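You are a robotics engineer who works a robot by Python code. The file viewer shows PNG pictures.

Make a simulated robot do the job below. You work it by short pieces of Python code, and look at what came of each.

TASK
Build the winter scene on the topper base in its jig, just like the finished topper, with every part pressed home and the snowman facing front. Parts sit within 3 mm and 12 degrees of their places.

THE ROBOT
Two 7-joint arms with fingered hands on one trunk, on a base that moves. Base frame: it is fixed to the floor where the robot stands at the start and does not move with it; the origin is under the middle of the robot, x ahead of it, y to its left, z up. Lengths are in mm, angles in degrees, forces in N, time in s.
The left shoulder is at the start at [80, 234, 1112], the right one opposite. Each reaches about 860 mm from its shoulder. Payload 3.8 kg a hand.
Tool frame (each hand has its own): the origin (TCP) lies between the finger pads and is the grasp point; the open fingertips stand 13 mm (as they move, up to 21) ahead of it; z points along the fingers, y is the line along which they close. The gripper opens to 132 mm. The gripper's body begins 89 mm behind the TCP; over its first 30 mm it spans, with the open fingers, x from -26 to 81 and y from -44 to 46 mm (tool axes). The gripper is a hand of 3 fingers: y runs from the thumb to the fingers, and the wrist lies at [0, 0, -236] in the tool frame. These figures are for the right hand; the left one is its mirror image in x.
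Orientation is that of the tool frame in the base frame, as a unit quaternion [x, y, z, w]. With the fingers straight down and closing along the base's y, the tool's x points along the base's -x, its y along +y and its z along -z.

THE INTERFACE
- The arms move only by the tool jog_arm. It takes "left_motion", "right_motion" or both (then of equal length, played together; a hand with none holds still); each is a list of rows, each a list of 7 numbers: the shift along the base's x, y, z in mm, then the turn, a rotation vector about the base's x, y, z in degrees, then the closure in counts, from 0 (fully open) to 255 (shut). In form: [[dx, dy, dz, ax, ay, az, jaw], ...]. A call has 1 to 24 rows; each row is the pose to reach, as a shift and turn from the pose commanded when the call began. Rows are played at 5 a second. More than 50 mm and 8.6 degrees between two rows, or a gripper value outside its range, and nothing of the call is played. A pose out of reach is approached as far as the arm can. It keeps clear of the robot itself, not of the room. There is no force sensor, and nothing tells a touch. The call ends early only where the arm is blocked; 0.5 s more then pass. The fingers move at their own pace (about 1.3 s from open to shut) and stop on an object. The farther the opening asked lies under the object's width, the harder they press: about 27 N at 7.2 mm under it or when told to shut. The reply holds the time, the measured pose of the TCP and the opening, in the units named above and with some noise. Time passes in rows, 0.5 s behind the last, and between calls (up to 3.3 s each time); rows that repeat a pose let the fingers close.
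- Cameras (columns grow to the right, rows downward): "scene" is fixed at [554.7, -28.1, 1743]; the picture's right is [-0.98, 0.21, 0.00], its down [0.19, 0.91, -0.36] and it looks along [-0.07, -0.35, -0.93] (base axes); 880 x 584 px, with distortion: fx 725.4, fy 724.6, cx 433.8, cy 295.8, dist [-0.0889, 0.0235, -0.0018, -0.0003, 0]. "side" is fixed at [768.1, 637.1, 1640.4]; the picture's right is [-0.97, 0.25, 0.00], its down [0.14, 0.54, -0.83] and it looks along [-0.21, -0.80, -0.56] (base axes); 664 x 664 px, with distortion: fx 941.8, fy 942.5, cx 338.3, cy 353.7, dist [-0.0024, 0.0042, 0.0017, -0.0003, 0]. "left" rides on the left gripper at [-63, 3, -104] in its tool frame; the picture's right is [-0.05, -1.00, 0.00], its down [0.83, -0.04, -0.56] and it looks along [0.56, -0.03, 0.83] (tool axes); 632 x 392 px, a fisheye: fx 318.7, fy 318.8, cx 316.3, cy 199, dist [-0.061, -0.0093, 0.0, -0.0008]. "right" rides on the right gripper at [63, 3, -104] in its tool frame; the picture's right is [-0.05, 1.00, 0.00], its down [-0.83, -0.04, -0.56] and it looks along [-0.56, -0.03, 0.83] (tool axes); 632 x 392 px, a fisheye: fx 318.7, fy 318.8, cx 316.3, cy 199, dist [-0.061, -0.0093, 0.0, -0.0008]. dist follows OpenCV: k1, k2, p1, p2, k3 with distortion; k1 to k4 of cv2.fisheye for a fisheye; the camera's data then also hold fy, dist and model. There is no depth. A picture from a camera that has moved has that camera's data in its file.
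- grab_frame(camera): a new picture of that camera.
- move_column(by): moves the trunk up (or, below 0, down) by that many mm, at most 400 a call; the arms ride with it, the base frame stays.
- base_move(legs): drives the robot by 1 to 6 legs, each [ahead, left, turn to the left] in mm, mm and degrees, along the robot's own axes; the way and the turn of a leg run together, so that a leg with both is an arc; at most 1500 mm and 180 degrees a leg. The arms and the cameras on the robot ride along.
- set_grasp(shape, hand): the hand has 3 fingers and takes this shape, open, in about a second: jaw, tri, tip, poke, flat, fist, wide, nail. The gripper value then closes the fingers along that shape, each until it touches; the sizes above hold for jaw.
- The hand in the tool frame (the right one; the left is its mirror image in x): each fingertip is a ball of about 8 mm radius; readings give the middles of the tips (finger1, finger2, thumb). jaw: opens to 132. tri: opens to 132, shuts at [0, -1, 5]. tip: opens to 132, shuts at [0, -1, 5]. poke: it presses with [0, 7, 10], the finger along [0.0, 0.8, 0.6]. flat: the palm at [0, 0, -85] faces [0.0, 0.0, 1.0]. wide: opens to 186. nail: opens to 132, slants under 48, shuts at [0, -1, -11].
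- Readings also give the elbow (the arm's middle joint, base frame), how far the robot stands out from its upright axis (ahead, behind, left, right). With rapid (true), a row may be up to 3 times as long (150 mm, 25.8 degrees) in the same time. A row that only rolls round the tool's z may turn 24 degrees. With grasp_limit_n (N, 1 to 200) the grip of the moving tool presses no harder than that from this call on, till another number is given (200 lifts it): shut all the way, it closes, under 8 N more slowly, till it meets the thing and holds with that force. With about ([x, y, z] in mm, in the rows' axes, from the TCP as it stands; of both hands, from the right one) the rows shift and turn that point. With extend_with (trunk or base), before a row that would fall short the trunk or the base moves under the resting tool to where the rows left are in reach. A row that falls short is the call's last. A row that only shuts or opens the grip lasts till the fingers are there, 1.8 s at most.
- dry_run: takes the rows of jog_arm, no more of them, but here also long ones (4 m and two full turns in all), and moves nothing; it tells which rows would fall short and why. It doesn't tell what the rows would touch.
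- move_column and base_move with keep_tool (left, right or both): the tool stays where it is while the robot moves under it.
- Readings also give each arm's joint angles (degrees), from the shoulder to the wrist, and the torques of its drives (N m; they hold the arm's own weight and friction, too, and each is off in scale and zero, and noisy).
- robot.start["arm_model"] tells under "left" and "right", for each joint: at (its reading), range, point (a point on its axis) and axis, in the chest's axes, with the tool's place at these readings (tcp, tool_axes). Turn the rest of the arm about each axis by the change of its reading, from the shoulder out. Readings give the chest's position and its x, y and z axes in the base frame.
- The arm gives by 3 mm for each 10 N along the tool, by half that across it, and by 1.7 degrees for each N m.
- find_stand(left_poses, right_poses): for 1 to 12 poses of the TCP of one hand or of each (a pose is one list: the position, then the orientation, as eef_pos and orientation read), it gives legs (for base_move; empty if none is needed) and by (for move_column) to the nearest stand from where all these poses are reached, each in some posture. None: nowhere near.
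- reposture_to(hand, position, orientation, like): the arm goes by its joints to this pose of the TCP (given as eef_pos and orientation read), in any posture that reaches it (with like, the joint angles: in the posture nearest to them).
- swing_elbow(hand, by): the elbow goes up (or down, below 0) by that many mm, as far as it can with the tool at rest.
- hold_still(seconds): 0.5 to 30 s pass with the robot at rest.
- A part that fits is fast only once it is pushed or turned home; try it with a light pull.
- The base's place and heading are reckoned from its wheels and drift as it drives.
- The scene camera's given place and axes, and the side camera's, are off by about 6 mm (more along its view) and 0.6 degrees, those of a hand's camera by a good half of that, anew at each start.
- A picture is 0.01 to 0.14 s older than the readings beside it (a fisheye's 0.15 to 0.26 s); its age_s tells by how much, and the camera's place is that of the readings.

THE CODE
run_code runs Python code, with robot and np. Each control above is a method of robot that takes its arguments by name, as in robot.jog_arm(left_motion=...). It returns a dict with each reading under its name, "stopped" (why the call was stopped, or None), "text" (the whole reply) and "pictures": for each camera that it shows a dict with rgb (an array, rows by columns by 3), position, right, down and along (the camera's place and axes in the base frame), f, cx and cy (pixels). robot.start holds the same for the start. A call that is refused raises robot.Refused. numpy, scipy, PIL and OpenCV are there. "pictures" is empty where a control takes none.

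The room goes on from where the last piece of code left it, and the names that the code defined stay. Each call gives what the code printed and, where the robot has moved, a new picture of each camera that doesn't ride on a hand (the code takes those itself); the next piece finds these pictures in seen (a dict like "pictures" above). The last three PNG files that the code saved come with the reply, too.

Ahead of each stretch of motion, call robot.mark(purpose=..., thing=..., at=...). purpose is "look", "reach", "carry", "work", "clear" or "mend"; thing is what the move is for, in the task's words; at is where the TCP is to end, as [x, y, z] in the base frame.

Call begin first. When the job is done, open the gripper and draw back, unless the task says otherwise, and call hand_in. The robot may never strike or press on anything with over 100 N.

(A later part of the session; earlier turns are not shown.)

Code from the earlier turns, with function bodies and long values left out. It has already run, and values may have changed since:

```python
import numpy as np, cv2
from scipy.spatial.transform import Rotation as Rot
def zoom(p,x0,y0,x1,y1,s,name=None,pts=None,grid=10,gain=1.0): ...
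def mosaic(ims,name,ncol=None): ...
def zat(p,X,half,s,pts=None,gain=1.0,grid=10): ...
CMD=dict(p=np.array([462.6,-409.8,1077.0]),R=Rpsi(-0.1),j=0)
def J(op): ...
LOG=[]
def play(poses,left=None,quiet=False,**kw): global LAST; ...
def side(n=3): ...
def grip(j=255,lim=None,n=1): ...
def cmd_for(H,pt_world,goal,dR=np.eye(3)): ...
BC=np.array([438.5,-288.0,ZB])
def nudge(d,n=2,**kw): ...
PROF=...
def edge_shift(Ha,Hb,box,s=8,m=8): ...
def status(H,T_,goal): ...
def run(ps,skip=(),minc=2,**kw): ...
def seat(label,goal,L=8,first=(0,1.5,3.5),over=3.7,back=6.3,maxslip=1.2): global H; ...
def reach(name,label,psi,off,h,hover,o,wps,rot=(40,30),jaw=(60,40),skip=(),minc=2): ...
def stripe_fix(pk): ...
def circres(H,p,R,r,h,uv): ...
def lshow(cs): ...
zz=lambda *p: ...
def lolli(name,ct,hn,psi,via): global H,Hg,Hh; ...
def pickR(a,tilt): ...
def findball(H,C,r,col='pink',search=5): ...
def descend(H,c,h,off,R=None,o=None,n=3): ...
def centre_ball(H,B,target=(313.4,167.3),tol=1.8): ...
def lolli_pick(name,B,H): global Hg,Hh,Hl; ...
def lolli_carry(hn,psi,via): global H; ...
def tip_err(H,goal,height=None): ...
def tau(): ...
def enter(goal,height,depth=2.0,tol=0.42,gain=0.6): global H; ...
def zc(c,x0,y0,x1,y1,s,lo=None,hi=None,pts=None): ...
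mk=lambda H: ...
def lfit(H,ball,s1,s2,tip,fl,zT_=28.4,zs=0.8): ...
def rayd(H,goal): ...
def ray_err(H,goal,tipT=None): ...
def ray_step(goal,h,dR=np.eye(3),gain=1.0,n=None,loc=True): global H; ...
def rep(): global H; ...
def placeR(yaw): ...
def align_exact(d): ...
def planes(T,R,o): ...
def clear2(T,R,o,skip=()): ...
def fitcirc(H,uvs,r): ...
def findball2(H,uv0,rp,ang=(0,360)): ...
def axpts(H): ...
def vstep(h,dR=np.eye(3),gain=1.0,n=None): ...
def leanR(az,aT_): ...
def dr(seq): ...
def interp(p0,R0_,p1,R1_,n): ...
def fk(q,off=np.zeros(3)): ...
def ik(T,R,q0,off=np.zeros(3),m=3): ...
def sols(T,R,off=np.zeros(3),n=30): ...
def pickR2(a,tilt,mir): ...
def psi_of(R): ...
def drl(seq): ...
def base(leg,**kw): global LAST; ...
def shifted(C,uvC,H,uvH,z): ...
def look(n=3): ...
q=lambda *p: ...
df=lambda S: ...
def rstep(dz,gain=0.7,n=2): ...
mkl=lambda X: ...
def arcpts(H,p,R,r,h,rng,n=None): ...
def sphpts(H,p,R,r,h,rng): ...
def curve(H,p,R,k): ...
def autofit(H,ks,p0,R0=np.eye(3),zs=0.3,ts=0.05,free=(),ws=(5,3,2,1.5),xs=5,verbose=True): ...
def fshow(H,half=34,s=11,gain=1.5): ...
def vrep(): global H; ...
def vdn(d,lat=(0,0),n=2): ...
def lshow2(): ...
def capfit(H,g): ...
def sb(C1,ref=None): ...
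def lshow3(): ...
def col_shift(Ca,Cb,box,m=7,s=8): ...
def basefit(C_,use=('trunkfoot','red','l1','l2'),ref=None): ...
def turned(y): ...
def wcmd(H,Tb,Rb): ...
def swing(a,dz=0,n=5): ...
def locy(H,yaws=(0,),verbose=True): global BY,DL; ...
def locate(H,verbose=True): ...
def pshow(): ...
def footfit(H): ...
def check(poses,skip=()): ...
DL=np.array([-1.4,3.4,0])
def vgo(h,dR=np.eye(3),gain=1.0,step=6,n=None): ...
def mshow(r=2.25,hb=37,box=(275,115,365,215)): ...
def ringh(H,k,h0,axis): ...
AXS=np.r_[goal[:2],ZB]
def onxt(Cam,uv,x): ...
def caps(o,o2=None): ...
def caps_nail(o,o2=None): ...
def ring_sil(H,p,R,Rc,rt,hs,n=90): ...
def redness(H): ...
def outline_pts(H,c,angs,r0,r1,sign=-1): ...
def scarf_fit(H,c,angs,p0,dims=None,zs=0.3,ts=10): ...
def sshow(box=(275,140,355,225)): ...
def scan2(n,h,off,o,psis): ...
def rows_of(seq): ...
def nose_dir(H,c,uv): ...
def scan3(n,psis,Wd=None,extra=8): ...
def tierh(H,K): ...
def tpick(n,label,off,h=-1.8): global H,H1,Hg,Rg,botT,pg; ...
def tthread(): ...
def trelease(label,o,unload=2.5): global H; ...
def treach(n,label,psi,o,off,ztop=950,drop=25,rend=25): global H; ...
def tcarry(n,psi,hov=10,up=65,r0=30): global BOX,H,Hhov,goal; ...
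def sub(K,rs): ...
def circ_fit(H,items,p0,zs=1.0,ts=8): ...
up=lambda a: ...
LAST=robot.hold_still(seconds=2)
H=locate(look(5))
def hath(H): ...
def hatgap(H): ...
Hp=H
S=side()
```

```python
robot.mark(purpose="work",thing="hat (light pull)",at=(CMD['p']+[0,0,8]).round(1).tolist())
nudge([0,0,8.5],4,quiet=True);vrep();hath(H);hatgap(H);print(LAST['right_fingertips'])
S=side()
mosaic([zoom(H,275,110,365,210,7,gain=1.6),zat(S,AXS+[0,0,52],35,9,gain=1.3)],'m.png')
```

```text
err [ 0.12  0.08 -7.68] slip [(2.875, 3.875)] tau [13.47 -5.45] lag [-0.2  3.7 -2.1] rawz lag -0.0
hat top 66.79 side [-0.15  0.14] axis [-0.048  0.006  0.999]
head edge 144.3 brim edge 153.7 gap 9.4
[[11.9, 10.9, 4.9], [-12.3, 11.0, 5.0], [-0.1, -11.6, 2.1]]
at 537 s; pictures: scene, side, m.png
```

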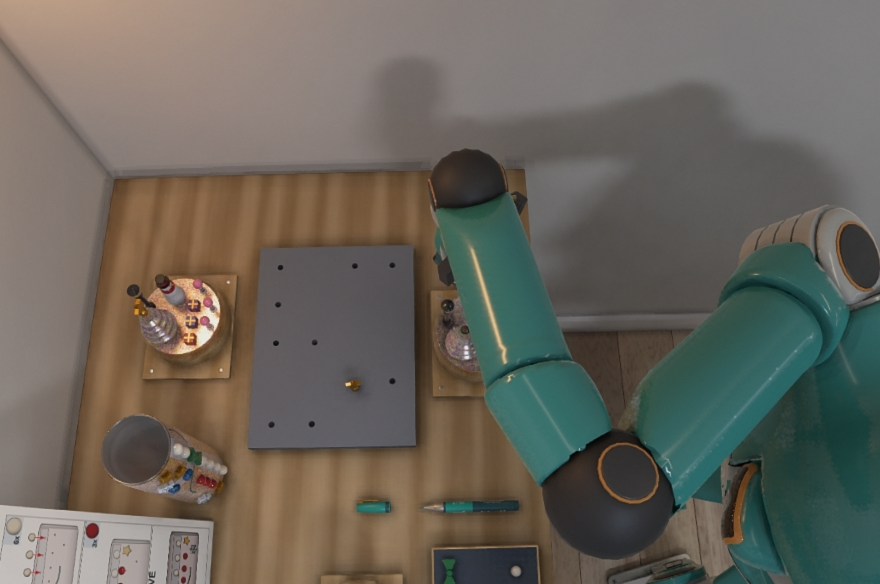

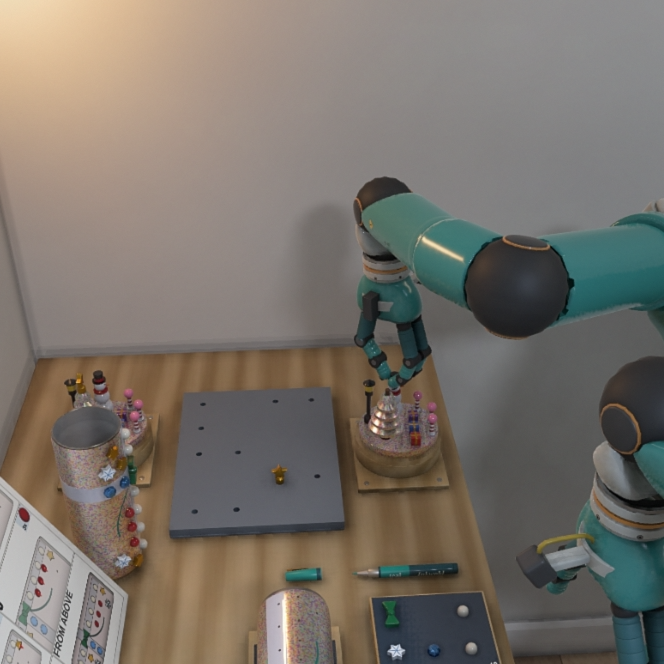

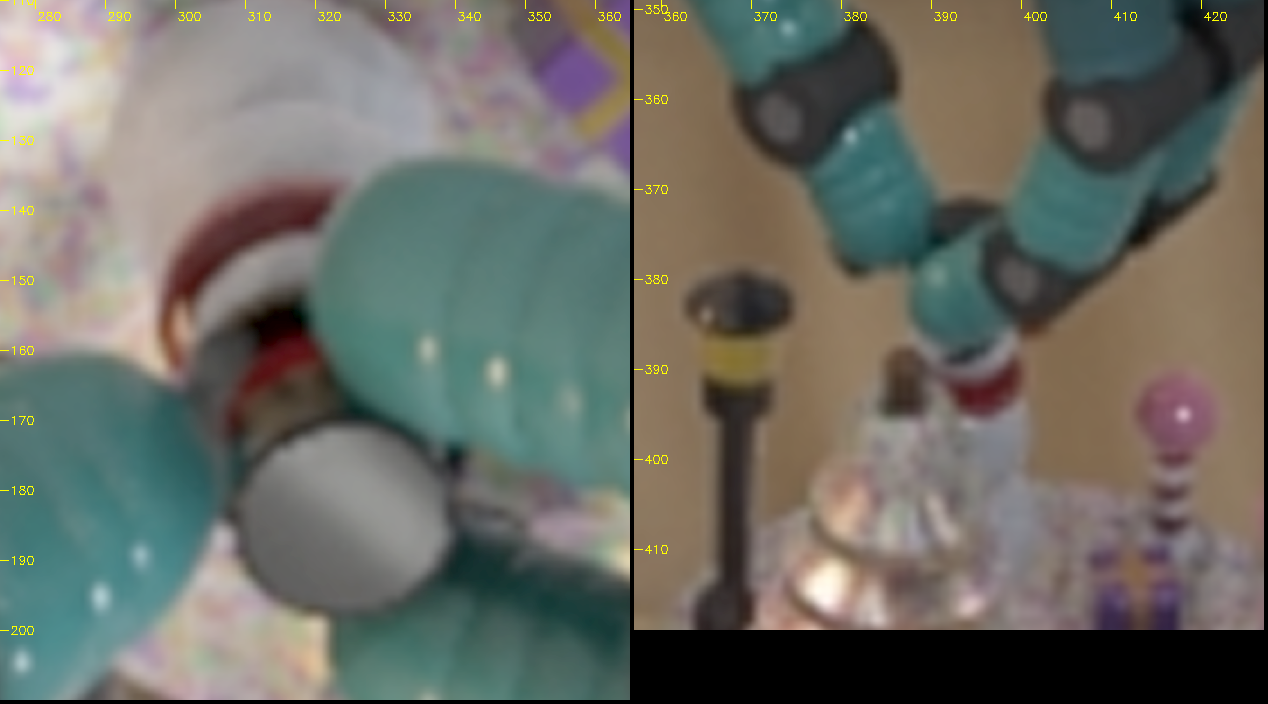

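```python
Hb=H
r=grip(J(0.4),2);print(LAST['right_fingertips'])
nudge([0,0,0.1],1,quiet=True);vrep();Hb=H;hath(H);hatgap(H);print(LAST['right_fingertips'])
S=side()
mosaic([zoom(H,275,110,365,210,7,gain=1.6),zat(S,AXS+[0,0,52],35,9,gain=1.3)],'m.png')
```

```text
t 537.0 stop None pos [445.5, -316.8, 916.7] err [ 1.4 11.3 -0.3] rot [-0.17  0.05 -0.14] open 8.2
   tips [[11.9, 10.9, 4.9], [-12.3, 11.0, 5.0], [-0.1, -11.6, 2.1]] elbow [419.9, -41.9, 1203.1] q [139.4, -5.1, 116.8, 126.0, 75.7, 83.1, -35.4] tau [13.58, 2.31, -5.64, 0.37, -0.05, -0.04, -0.04]
[[11.9, 10.9, 4.9], [-12.3, 11.0, 5.0], [-0.1, -11.6, 2.1]]
err [ 0.28  0.29 -6.3 ] slip [(2.75, 3.125)] tau [13.52 -5.47] lag [ 0.   3.9 -0.8] rawz lag -0.1
hat top 68.41 side [-0.1  0.1] axis [-0.037 -0.012  0.999]
head edge 144.2 brim edge 153.7 gap 9.5
[[11.9, 10.9, 4.9], [-12.3, 11.0, 5.0], [-0.1, -11.6, 2.1]]
at 537 s; pictures: scene, side, m.png
```

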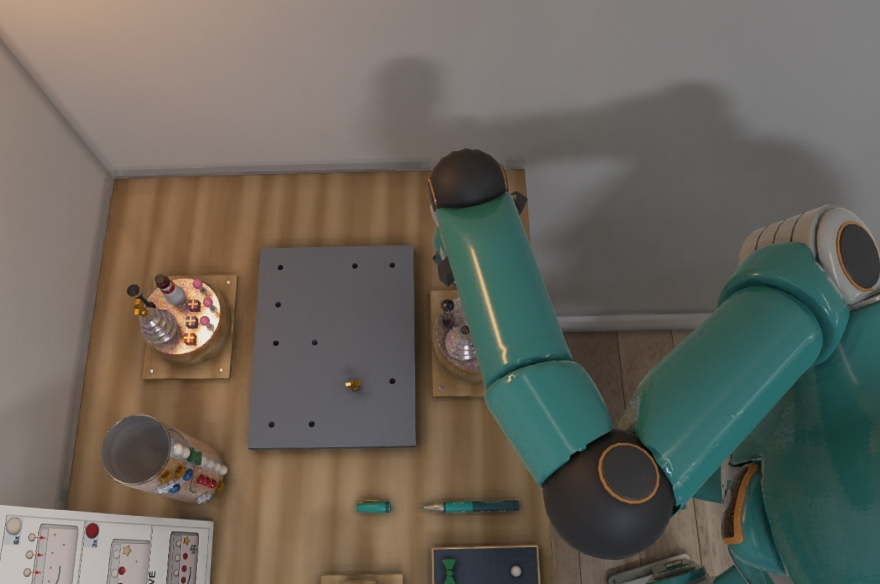

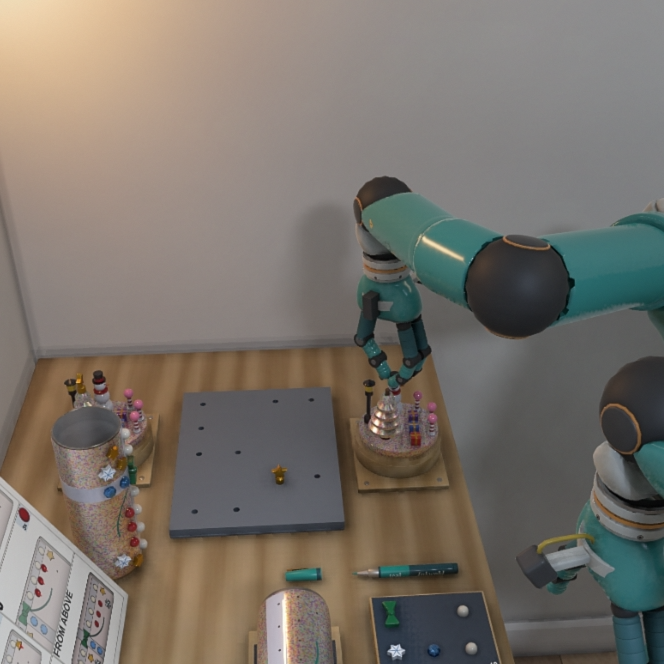

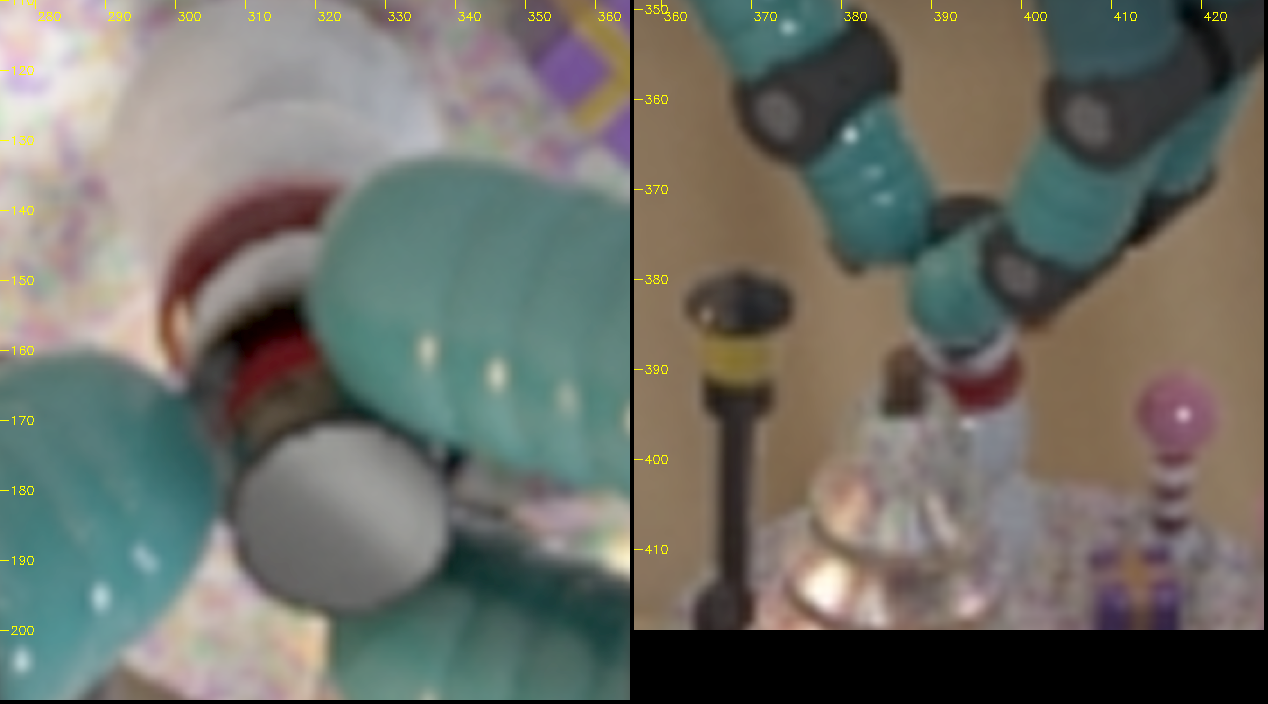

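```python
Sb=S
p=CMD['p'].copy();play([(p+[0,0,d],CMD['R'],CMD['j']) for d in (1.5,2.9,3.0)],quiet=True);vrep();hath(H);hatgap(H);print(LAST['right_fingertips'])
S=side()
mosaic([zoom(H,275,110,365,210,7,gain=1.6),zat(S,AXS+[0,0,52],35,9,gain=1.3)],'m.png')
```

```text
err [ 0.13  0.25 -3.97] slip [(2.125, 3.125)] tau [13.74 -5.42] lag [-0.2  3.9 -1.5] rawz lag -0.5
hat top 70.4 side [-0.17  0.16] axis [-0.056  0.     0.998]
head edge 144.2 brim edge 153.3 gap 9.1
[[11.9, 10.9, 4.9], [-12.3, 11.0, 5.0], [-0.1, -11.6, 2.1]]
at 538 s; pictures: scene, side, m.png
```

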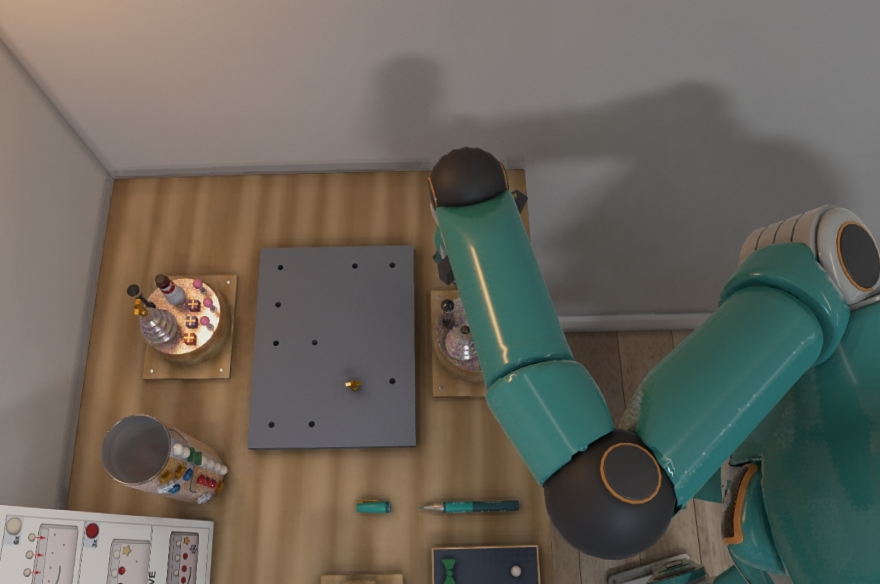

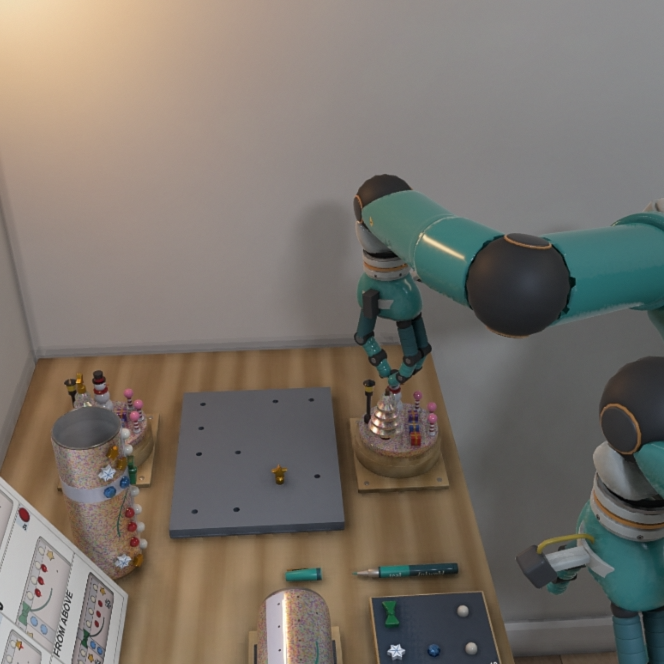

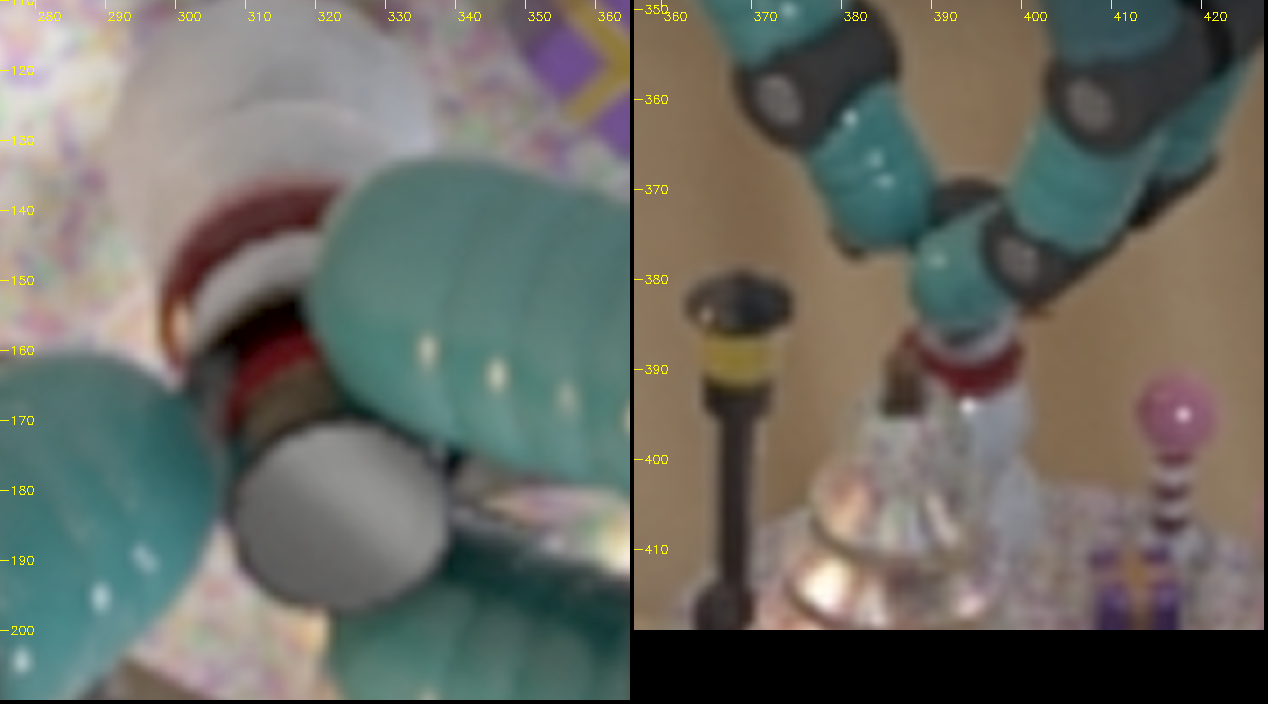

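```python
print({k:v for k,v in PROF.items()})
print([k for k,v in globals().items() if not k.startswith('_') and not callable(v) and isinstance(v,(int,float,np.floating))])
print(len(LOG))
import os
print(sorted(os.listdir('.'))[:200])
```

```text
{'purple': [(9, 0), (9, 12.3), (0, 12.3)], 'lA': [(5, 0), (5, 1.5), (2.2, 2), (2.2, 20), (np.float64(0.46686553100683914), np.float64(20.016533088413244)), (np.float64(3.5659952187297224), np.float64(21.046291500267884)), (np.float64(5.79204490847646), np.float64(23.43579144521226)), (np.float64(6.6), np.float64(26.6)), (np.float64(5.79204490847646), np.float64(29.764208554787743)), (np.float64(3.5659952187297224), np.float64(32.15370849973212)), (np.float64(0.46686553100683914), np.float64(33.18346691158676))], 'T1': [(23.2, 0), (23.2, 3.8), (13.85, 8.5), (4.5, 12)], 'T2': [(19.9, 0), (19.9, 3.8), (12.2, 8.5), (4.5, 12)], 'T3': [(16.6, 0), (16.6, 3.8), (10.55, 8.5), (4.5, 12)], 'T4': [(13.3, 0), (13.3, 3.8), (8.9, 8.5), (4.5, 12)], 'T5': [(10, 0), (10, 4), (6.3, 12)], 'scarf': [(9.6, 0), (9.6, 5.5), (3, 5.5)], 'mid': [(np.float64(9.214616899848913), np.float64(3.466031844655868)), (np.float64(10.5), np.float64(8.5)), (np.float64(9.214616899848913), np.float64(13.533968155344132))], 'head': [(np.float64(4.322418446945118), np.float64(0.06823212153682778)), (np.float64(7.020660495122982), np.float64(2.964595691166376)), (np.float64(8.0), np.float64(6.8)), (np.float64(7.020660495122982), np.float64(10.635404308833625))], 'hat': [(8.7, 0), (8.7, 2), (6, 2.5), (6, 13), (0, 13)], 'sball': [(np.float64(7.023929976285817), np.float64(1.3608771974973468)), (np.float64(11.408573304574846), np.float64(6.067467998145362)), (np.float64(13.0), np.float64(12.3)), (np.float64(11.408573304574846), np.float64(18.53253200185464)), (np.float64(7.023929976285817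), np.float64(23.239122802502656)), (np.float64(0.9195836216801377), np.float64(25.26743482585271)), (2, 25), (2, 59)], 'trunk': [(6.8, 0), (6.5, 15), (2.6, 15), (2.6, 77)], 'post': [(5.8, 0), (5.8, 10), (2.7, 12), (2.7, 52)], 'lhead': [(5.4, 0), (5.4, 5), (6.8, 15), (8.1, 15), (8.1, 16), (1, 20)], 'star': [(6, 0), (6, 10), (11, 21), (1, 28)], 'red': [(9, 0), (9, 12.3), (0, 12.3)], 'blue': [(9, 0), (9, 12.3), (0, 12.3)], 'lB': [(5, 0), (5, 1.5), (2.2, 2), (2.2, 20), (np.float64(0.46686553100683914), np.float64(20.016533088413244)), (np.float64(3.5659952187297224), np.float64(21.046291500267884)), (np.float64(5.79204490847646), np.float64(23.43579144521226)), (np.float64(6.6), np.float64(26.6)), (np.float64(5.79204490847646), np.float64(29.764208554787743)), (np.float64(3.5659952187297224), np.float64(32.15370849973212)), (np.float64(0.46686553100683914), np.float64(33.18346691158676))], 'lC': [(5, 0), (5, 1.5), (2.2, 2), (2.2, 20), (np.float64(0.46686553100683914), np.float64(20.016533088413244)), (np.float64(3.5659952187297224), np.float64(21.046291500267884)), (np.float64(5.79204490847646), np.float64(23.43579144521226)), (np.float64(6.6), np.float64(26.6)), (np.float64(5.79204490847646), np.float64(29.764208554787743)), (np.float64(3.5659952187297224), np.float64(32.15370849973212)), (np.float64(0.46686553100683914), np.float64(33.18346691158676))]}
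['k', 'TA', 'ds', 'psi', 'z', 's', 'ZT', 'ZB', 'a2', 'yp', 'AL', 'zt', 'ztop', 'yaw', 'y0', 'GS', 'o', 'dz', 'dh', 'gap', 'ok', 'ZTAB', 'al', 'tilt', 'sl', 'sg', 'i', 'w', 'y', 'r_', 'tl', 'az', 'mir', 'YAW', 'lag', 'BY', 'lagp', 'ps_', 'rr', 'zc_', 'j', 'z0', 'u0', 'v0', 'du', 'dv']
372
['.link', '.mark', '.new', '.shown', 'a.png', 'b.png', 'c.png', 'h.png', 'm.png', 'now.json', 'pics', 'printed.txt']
at 538 s; pictures: none, as the robot has not moved
```

```python
print(list(LOG[-1][1].keys()))
for i,(c,r) in enumerate(LOG):
    p=c['p']
    if np.hypot(*(p[:2]+DL[:2]-AXS[:2]))<14 and p[2]<900 and i<230:
        t=r['right_joint torques'];e=np.array(r['right_eef_pos'])
        print(i,r.get('time',r.get('t')),p.round(1),'j',round(float(c['j'])),'lag',round(e[2]-p[2],1),'tau',t[0],t[2],'o',r.get('right_opening',r.get('right_gripper')))
```

```text
['stopped', 'text', 'time_s', 'left_eef_pos', 'left_orientation', 'left_opening', 'left_shape', 'left_fingertips', 'left_joint angles', 'left_joint torques', 'left_elbow', 'right_eef_pos', 'right_orientation', 'right_opening', 'right_shape', 'right_fingertips', 'right_joint angles', 'right_joint torques', 'right_elbow', "right joints allow a turn about the tool's z of", 'trunk travel left (down, up)', 'robot x, y, heading', 'stands out', 'chest position', 'chest axes']
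53 None [ 441.6 -320.4  877. ] j 255 lag -0.1 tau 13.36 -6.12 o 17.2
54 None [ 440.8 -320.2  872. ] j 255 lag -0.2 tau 13.04 -5.52 o 17.2
55 None [ 441.  -319.9  869. ] j 255 lag 0.2 tau 13.38 -5.5 o 17.2
56 None [ 441.  -319.9  861.2] j 255 lag 4.6 tau 10.95 -3.49 o 17.2
57 None [ 441.  -319.9  867.5] j 255 lag -0.7 tau 13.1 -5.95 o 16.9
58 None [ 441.  -319.9  879.1] j 191 lag 1.5 tau 13.18 -5.62 o 31.0
at 538 s; pictures: none, as the robot has not moved
```

```python
for i,(c,r) in enumerate(LOG):
    p=c['p']
    if 40<=i<=62 or (i>62 and np.hypot(*(p[:2]-BC[:2]))<60 and p[2]<935):
        t=r['right_joint torques'];e=np.array(r['right_eef_pos'])
        print(i,r['time_s'],p.round(1),'j',round(float(c['j'])),'lag',round(e[2]-p[2],1),'tau',t[0],t[2],'o',r['right_opening'],r['right_shape'])
```

```text
.4 tau 16.21 -6.13 o 3.1 tip
204 281.8 [ 409.5 -269.5  877.1] j 255 lag -0.3 tau 16.52 -5.95 o 3.4 tip
205 283.0 [ 409.4 -269.4  872.8] j 255 lag 3.3 tau 13.35 -3.38 o 2.7 tip
206 283.9 [ 409.4 -269.4  879.8] j 255 lag -1.7 tau 16.7 -6.83 o 2.1 tip
207 286.1 [ 409.4 -269.4  916.2] j 226 lag -0.3 tau 16.85 -6.3 o 14.8 tip
212 302.8 [ 475.  -317.5  924.6] j 255 lag -1.2 tau 13.93 -5.92 o 1.6 tip
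213 303.9 [ 473.1 -319.5  916.7] j 255 lag 0.2 tau 13.82 -5.89 o 1.6 tip
214 304.5 [ 474.6 -320.3  915.7] j 255 lag 1.2 tau 13.87 -5.6 o 1.6 tip
215 305.1 [ 475.8 -320.9  914.1] j 255 lag 0.3 tau 13.94 -5.6 o 1.6 tip
216 305.9 [ 475.8 -320.9  911.9] j 255 lag 1.2 tau 13.17 -4.87 o 1.7 tip
217 306.7 [ 474.1 -320.8  911.9] j 255 lag 1.1 tau 14.51 -5.75 o 1.7 tip
218 307.4 [ 474.2 -320.6  909.9] j 255 lag 1.1 tau 13.66 -5.73 o 1.7 tip
219 308.1 [ 474.2 -320.6  908.1] j 255 lag 1.6 tau 13.32 -5.59 o 1.7 tip
220 308.9 [ 474.2 -320.6  904.6] j 255 lag 1.0 tau 12.5 -4.35 o 1.7 tip
221 309.7 [ 473.1 -321.7  902.4] j 255 lag 2.6 tau 12.38 -4.02 o 1.0 tip
222 310.9 [ 473.5 -321.3  908.9] j 255 lag 0.4 tau 14.54 -6.05 o 0.3 tip
223 313.0 [ 474.5 -320.3  900.9] j 216 lag 0.9 tau 14.36 -5.69 o 22.4 tip
224 314.7 [ 466.2 -327.5  900.2] j 216 lag 1.0 tau 13.58 -5.75 o 20.3 tip
225 316.0 [ 467.6 -326.1  894.2] j 216 lag 0.4 tau 13.97 -5.59 o 19.5 tip
226 317.9 [ 477.6 -319.6  916.7] j 211 lag 1.0 tau 14.73 -5.98 o 23.2 tip
227 319.1 [ 478.7 -319.7  917.3] j 255 lag -0.7 tau 13.94 -5.49 o 7.6 tip
228 320.3 [ 478.5 -318.9  913.8] j 255 lag 0.2 tau 13.21 -5.54 o 6.9 tip
229 322.7 [ 478.5 -318.9  927.5] j 255 lag -0.4 tau 13.58 -5.88 o 0.0 tip
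230 324.1 [ 476.2 -320.9  918. ] j 255 lag 7.8 tau 7.36 -0.55 o 0.0 tip
231 325.0 [ 478.9 -318.2  919.5] j 255 lag 6.0 tau 10.91 -1.78 o 0.0 tip
232 326.3 [ 478.9 -318.2  931.5] j 212 lag 0.7 tau 14.19 -5.51 o 23.3 tip
233 329.1 [ 487.4 -314.1  869.1] j 218 lag 0.0 tau 15.15 -6.06 o 18.8 tip
234 329.7 [ 486.9 -314.3  867.1] j 224 lag 2.6 tau 13.99 -6.0 o 16.4 tip
235 331.2 [ 486.9 -314.3  867.1] j 255 lag 2.7 tau 14.66 -5.49 o 0.0 tip
236 332.3 [ 483.1 -320.7  868.9] j 255 lag 0.6 tau 13.63 -6.2 o 0.0 tip
237 334.0 [ 483.  -320.8  880.9] j 255 lag 0.2 tau 14.58 -6.33 o 0.0 tip
238 335.0 [ 484.  -321.9  878.5] j 255 lag -0.2 tau 14.59 -6.02 o 0.0 tip
239 335.6 [ 483.9 -322.3  875.5] j 255 lag 1.1 tau 14.95 -6.29 o 0.0 tip
240 336.3 [ 483.9 -322.4  872.5] j 255 lag 0.3 tau 14.5 -6.07 o 0.0 tip
241 337.7 [ 483.9 -322.4  862.5] j 255 lag 2.9 tau 12.01 -3.5 o 0.0 tip
242 338.8 [ 483.9 -322.4  869.5] j 255 lag -1.4 tau 15.9 -6.81 o 0.0 tip
248 352.3 [ 442.7 -326.3  924.6] j 255 lag 1.2 tau 13.85 -5.34 o 9.2 tip
249 353.2 [ 442.7 -325.4  919.6] j 255 lag 1.9 tau 11.82 -3.87 o 9.5 tip
250 353.9 [ 443.  -326.1  917.6] j 255 lag 0.1 tau 13.38 -5.41 o 9.5 tip
251 355.4 [ 442.9 -326.3  892.1] j 255 lag 0.5 tau 13.45 -5.2 o 9.5 tip
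252 356.5 [ 442.7 -326.1  883.1] j 255 lag 2.1 tau 11.64 -3.75 o 9.2 tip
253 357.2 [ 442.7 -326.1  880.6] j 255 lag 4.0 tau 10.54 -3.24 o 9.6 tip
254 358.0 [ 442.7 -326.1  887. ] j 255 lag 0.1 tau 13.85 -5.97 o 9.2 tip
255 360.6 [ 442.7 -326.1  931.8] j 207 lag 1.6 tau 12.92 -5.21 o 23.8 tip
262 375.6 [ 445.4 -323.   922.7] j 255 lag -0.5 tau 13.0 -5.71 o 6.5 nail
263 376.8 [ 444.3 -323.9  908. ] j 255 lag 0.9 tau 12.43 -5.58 o 6.5 nail
264 378.0 [ 444.9 -323.8  901.8] j 255 lag 0.7 tau 12.56 -5.52 o 6.4 nail
265 379.3 [ 445.5 -323.9  886.7] j 255 lag 1.5 tau 13.29 -5.32 o 6.4 nail
266 380.4 [ 445.3 -324.1  878.7] j 255 lag 3.8 tau 10.5 -3.86 o 7.5 nail
267 381.7 [ 445.3 -324.1  885. ] j 255 lag 0.3 tau 13.49 -5.79 o 6.3 nail
268 382.4 [ 445.3 -324.1  887.2] j 255 lag -1.7 tau 13.71 -5.62 o 6.5 nail
269 384.5 [ 445.3 -323.9  875.7] j 255 lag 4.4 tau 9.47 -2.4 o 8.9 nail
270 385.4 [ 445.3 -323.9  884.7] j 255 lag 1.6 tau 13.9 -5.91 o 6.9 nail
271 386.1 [ 445.3 -323.9  886.7] j 255 lag 0.2 tau 13.75 -5.83 o 6.9 nail
272 387.9 [ 445.3 -323.9  886.1] j 212 lag 0.7 tau 12.82 -5.77 o 21.5 nail
277 399.5 [ 442.5 -322.9  921. ] j 255 lag -0.5 tau 11.66 -4.33 o 4.8 nail
278 400.5 [ 442.4 -322.8  907.6] j 255 lag 1.0 tau 13.06 -4.36 o 4.8 nail
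279 401.5 [ 441.7 -322.8  901.3] j 255 lag -0.7 tau 12.55 -4.03 o 5.0 nail
280 402.3 [ 441.8 -322.9  893.4] j 255 lag -1.6 tau 12.09 -3.43 o 5.0 nail
281 403.0 [ 441.9 -323.3  890.4] j 255 lag 0.5 tau 12.19 -3.41 o 5.0 nail
282 403.7 [ 441.9 -323.3  886.4] j 255 lag 1.9 tau 11.52 -3.03 o 4.9 nail
283 404.6 [ 441.9 -323.3  883.4] j 255 lag 3.9 tau 9.25 -2.17 o 5.6 nail
284 406.9 [ 441.9 -323.3  908.4] j 216 lag -0.5 tau 12.11 -4.4 o 19.0 nail
291 421.6 [ 463.9 -281.7  925.9] j 255 lag 0.8 tau 13.34 -5.66 o 37.6 nail
292 422.9 [ 464.5 -283.   917.9] j 255 lag 1.5 tau 13.24 -5.24 o 37.6 nail
293 424.2 [ 464.1 -283.2  894. ] j 255 lag -0.7 tau 12.99 -5.33 o 37.6 nail
294 425.3 [ 463.6 -283.4  866.4] j 255 lag 1.1 tau 13.03 -5.17 o 37.6 nail
295 426.2 [ 464.1 -283.7  859.4] j 255 lag 3.5 tau 11.02 -3.88 o 38.5 nail
296 426.4 [ 464.1 -283.7  857.9] j 255 lag 4.8 tau 9.88 -2.98 o 38.4 nail
297 427.1 [ 464.1 -283.7  864.9] j 255 lag 0.0 tau 13.65 -5.74 o 37.9 nail
298 427.7 [ 464.1 -283.7  867.4] j 255 lag -0.2 tau 13.99 -6.22 o 37.9 nail
299 428.2 [ 463.9 -283.6  861.4] j 255 lag 2.4 tau 11.85 -4.61 o 37.5 nail
300 430.3 [ 463.9 -283.6  879.4] j 164 lag 1.5 tau 14.14 -5.9 o 47.7 nail
306 440.6 [ 465.7 -281.8  927.8] j 255 lag 0.5 tau 12.94 -5.7 o 29.7 nail
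307 441.8 [ 467.1 -281.9  920. ] j 255 lag 1.3 tau 13.36 -5.3 o 29.7 nail
308 442.9 [ 466.5 -281.8  899.3] j 255 lag 0.6 tau 13.95 -5.89 o 29.7 nail
309 444.1 [ 466.5 -282.1  878.1] j 255 lag -0.1 tau 14.38 -5.55 o 29.7 nail
310 444.9 [ 466.1 -281.7  871.1] j 255 lag 2.9 tau 11.58 -4.01 o 29.3 nail
311 446.9 [ 466.1 -281.7  891.6] j 174 lag -0.1 tau 13.81 -5.6 o 39.8 nail
317 457.3 [ 465.7 -282.   927.2] j 255 lag -0.6 tau 13.92 -5.85 o 23.7 nail
318 458.4 [ 465.3 -282.   917.9] j 255 lag 0.9 tau 13.73 -5.83 o 23.0 nail
319 459.5 [ 465.2 -282.2  903.4] j 255 lag 0.8 tau 13.46 -5.61 o 23.0 nail
320 460.5 [ 465.5 -281.5  889.3] j 255 lag 1.6 tau 13.2 -5.79 o 23.0 nail
321 461.3 [ 465.  -281.5  882.3] j 255 lag 1.9 tau 12.56 -5.13 o 23.1 nail
322 463.5 [ 465.  -281.5  902.8] j 187 lag 0.7 tau 13.82 -5.65 o 34.8 nail
327 473.1 [ 464.4 -280.4  934.8] j 255 lag 0.7 tau 12.84 -5.4 o 16.9 nail
328 473.9 [ 464.6 -280.3  926.7] j 255 lag 0.2 tau 12.77 -5.51 o 16.9 nail
329 475.0 [ 464.5 -280.   918.8] j 255 lag 0.3 tau 13.46 -6.13 o 16.9 nail
330 476.2 [ 464.2 -280.5  898.9] j 255 lag 0.9 tau 14.31 -5.9 o 16.9 nail
331 477.3 [ 464.2 -280.5  892.9] j 255 lag 1.2 tau 12.3 -5.08 o 16.5 nail
332 479.5 [ 464.2 -280.5  912.4] j 201 lag 0.8 tau 13.71 -5.3 o 26.5 nail
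338 489.5 [ 464.6 -281.5  926.1] j 255 lag 0.2 tau 13.37 -5.71 o 10.2 nail
339 490.6 [ 464.4 -281.4  917.2] j 255 lag 1.7 tau 13.37 -5.56 o 10.4 nail
340 491.5 [ 463.5 -281.4  908.2] j 255 lag 1.1 tau 13.36 -5.95 o 10.5 nail
341 492.6 [ 463.5 -281.4  902.2] j 255 lag 1.4 tau 12.39 -4.68 o 9.7 nail
342 494.8 [ 463.5 -281.4  922.2] j 214 lag -2.0 tau 13.6 -5.84 o 19.9 nail
359 530.1 [ 445.4 -327.5  931.6] j 248 lag -0.2 tau 13.74 -5.83 o 8.1 tip
360 530.8 [ 444.6 -328.   924.2] j 248 lag 0.7 tau 13.69 -5.59 o 8.1 tip
361 531.7 [ 443.6 -328.7  922.7] j 248 lag -0.2 tau 13.8 -5.91 o 8.1 tip
362 532.4 [ 443.7 -328.5  919.7] j 248 lag 1.5 tau 12.98 -5.27 o 8.1 tip
363 533.1 [ 444.  -328.2  917.7] j 248 lag 0.7 tau 12.75 -5.3 o 8.0 tip
364 533.9 [ 444.1 -328.1  913.7] j 248 lag 1.7 tau 12.75 -4.79 o 8.0 tip
365 534.5 [ 444.1 -328.1  911.7] j 248 lag 3.0 tau 11.33 -3.9 o 8.4 tip
366 535.0 [ 444.1 -328.1  909.9] j 248 lag 2.5 tau 11.24 -3.35 o 8.5 tip
367 535.6 [ 444.1 -328.1  908.5] j 248 lag 4.8 tau 10.09 -2.86 o 8.6 tip
368 536.6 [ 444.1 -328.1  917. ] j 248 lag -0.3 tau 13.47 -5.45 o 8.2 tip
369 537.0 [ 444.1 -328.1  917. ] j 254 lag -0.3 tau 13.58 -5.64 o 8.2 tip
370 537.3 [ 444.1 -328.1  917.1] j 254 lag -0.4 tau 13.52 -5.47 o 8.2 tip
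371 538.1 [ 444.1 -328.1  920.1] j 254 lag 0.0 tau 13.74 -5.42 o 8.1 tip
at 538 s; pictures: none, as the robot has not moved
```

```python
Hin=H;Sin=S
robot.mark(purpose="mend",thing="snowman (lift clear of its hole)",at=(CMD['p']+[0,0,5.6]).round(1).tolist())
p=CMD['p'].copy();play([(p+[0,0,d],CMD['R'],CMD['j']) for d in (2,4.3,5.5,5.6)],quiet=True);vrep();print(LAST['right_fingertips'])
S=side()
SB=[(288,100,340,136),(296,132,322,160),(304,168,342,200)]
print([edge_shift(Hin,H,b) for b in SB])
mosaic([zoom(Hin,275,95,365,210,6,gain=1.3),zoom(H,275,95,365,210,6,gain=1.3),zat(S,AXS+[0,0,42],38,9,gain=1.3)],'m.png')
```

```text
err [ 0.27 -0.52  2.59] slip [(1.75, 3.125)] tau [12.93 -5.47] lag [-0.   3.1 -0.5] rawz lag 0.2
[[11.9, 10.9, 4.9], [-12.3, 11.0, 5.0], [-0.3, -11.0, 2.8]]
[(3.0, -1.25, 0.68), (0.125, -0.125, 0.87), (-0.5, 0.125, 0.83)]
at 539 s; pictures: scene, side, m.png
```

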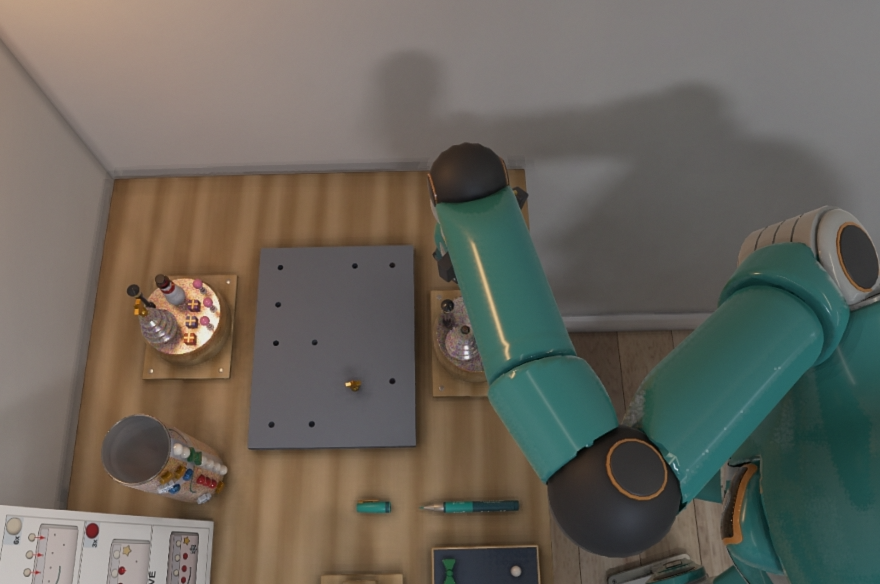

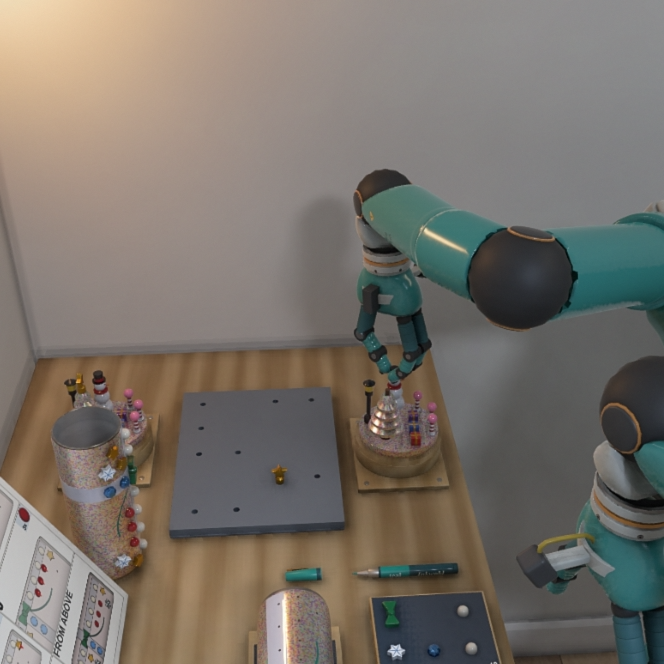

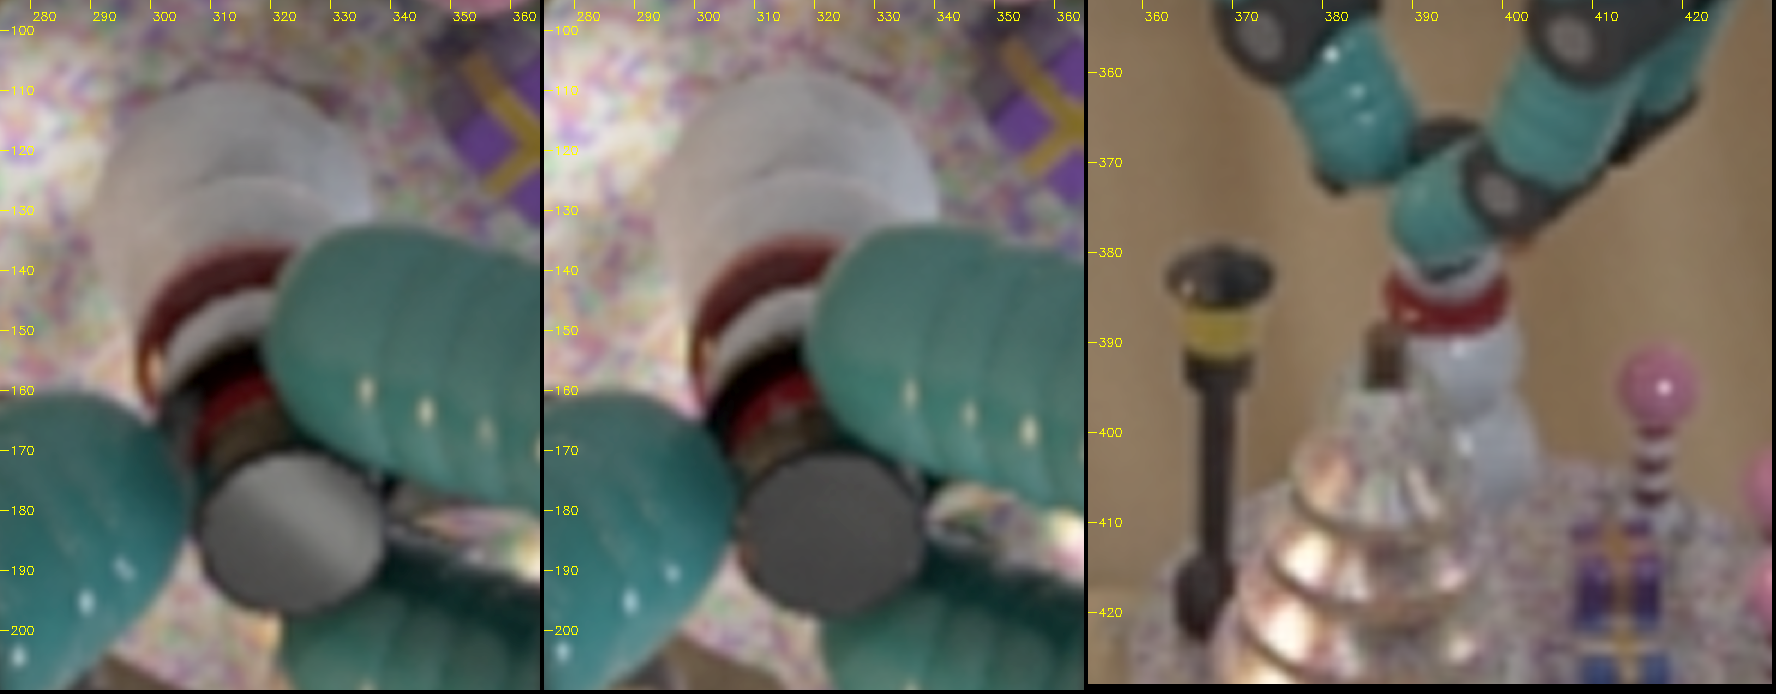

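```python
def snowfit(H,lift,show=False,dx=(0,0)):
    pb,_,_=autofit(H,[['s',13,12.3,[(-100,75)]]],AXS+[dx[0],dx[1],lift],zs=0.01,ws=(4,3,2,1.5),verbose=False);ims=fshow(H,36,7,1.2)
    ph,_,_=autofit(H,[['c',6.3,13.0,[(-180,-120),(150,180)],(1,1,1)],['c',6.3,13.0,[(-50,15)],(-1,-1,-1)]],AXS+[0,0,54+lift],zs=0.01,ws=(3,2,1.5),verbose=False);ims+=fshow(H,30,8,1.6)
    return pb+[0,0,12.3]-AXS,ph+[0,0,13]-AXS,ims
zin=4.2;zc=zin+H['T'][2]-Hin['T'][2];print(zc)
a=snowfit(Hin,zin);b=snowfit(H,zc);c=snowfit(Hp,0)
for x in(c,a,b):print(x[0].round(2),x[1].round(2))
mosaic([c[2][1],c[2][3],a[2][1],a[2][3],b[2][1],b[2][3]],'m.png',ncol=2)
```

```text
10.767069345572281
[-0.59 -0.21 12.3 ] [2.5e-01 5.0e-02 6.7e+01]
[-1.02 -0.28 16.5 ] [-0.61  0.09 71.2 ]
[-2.67 -0.19 23.07] [-0.31 -0.85 77.77]
at 539 s; pictures: m.png
```

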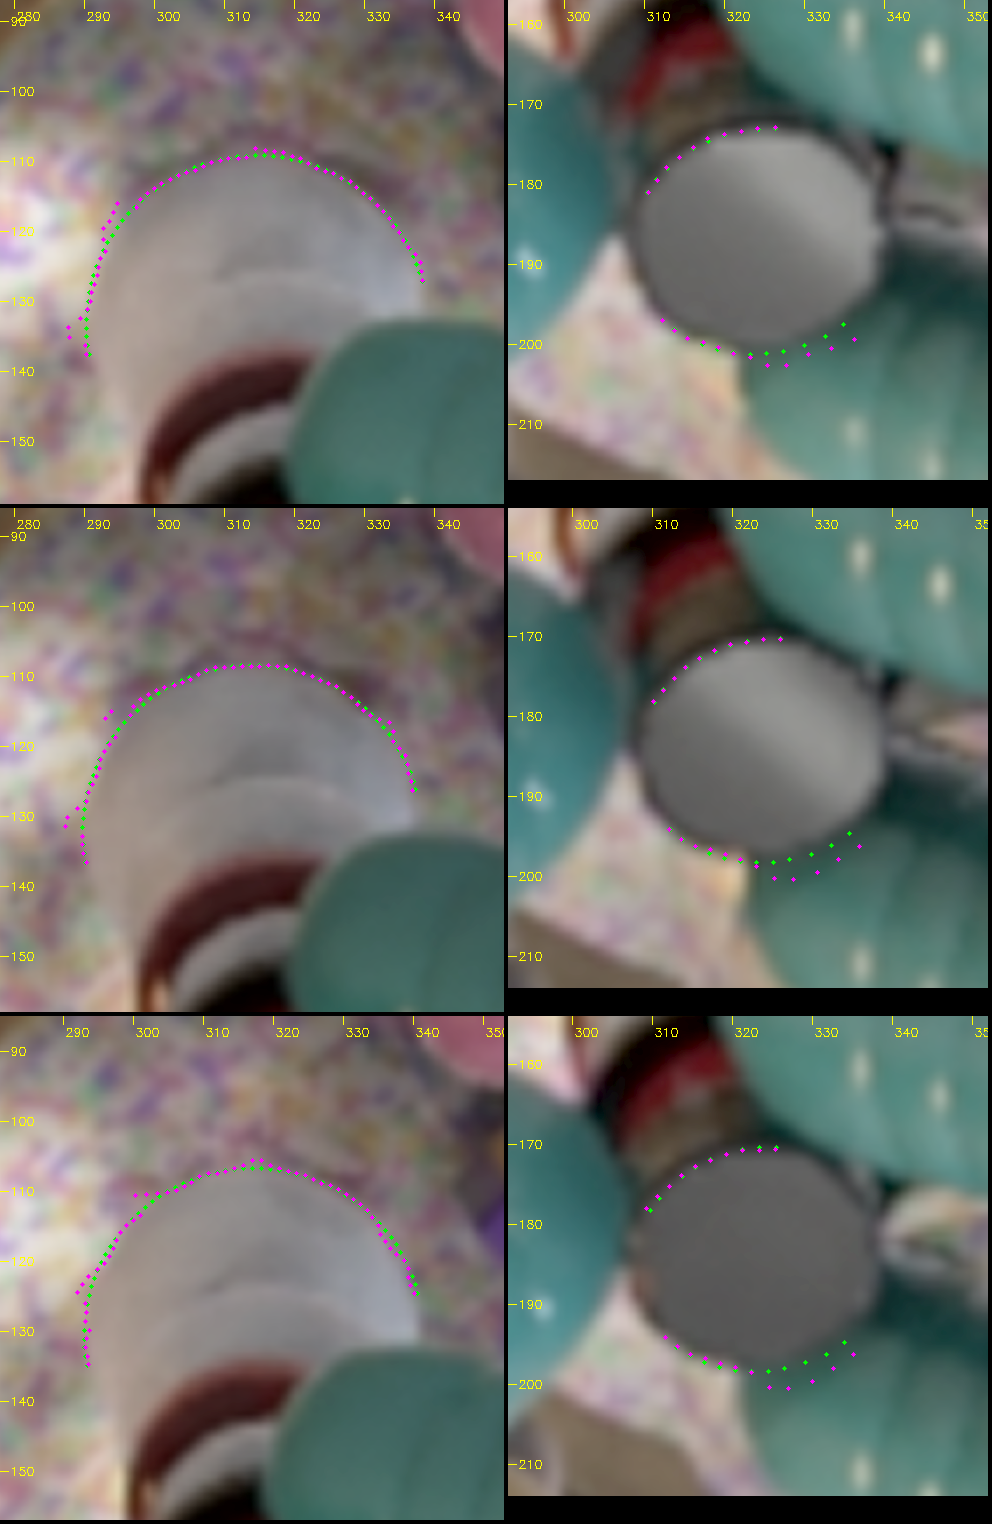

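```python
TB=np.array([-0.8,-0.35]);TH=np.array([-0.4,0.05])
def snowcorr(H,b,down=0,n=3,gain=1):
    pb,ph=b[0]+AXS,b[1]+AXS;d=(ph-pb)/np.linalg.norm(ph-pb);dw=np.r_[TH-TB,54.7];dw/=np.linalg.norm(dw)
    dR=Rot.from_rotvec(gain*np.cross(d,dw)).as_matrix()
    pc,Rc=cmd_for(H,pb,np.r_[AXS[:2]+TB,pb[2]-down],dR);print('shift',(pc-CMD['p']).round(2),'turn',np.degrees(np.cross(d,dw)).round(2))
    p0=CMD['p'].copy();R0=CMD['R'];rv=Rot.from_matrix(Rc@R0.T).as_rotvec()
    return [(p0+(pc-p0)*f,Rot.from_rotvec(rv*f).as_matrix()@R0,CMD['j']) for f in (0.5,0.95,1.0)]
robot.mark(purpose="mend",thing="snowman (peg back into its hole)",at=(CMD['p']-[0,0,17]).round(1).tolist())
Hout=H
ps=snowcorr(H,b);play(ps,quiet=True);vrep()
def snowrep():
    global b,zc
    zc=zin+H['T'][2]-Hin['T'][2];b=snowfit(H,zc);pb,ph=b[:2];tip=pb-(ph-pb)*20.3/54.7
    print('lift',round(zc,2),'ball',(pb[:2]-TB).round(2),'hat',(ph[:2]-TH).round(2),'tip',(tip[:2]-(TB-(TH-TB)*20.3/54.7)).round(2),[edge_shift(Hout,H,x) for x in SB])
snowrep()
mosaic(b[2],'m.png',ncol=4)
```

```text
shift [-0.07  0.89  0.22] turn [-1.11 -2.06  0.02]
err [-0.18  0.03  3.13] slip [(1.625, 3.125)] tau [13.82 -5.6 ] lag [-0.9  3.  -0. ] rawz lag 0.6
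lift 11.42 ball [-1.42  0.16] hat [-0.88 -0.22] tip [-1.62  0.3 ] [(1.0, -0.125, 0.75), (0.0, 0.0, 0.96), (0.0, 0.0, 0.95)]
at 540 s; pictures: scene, side, m.png
```

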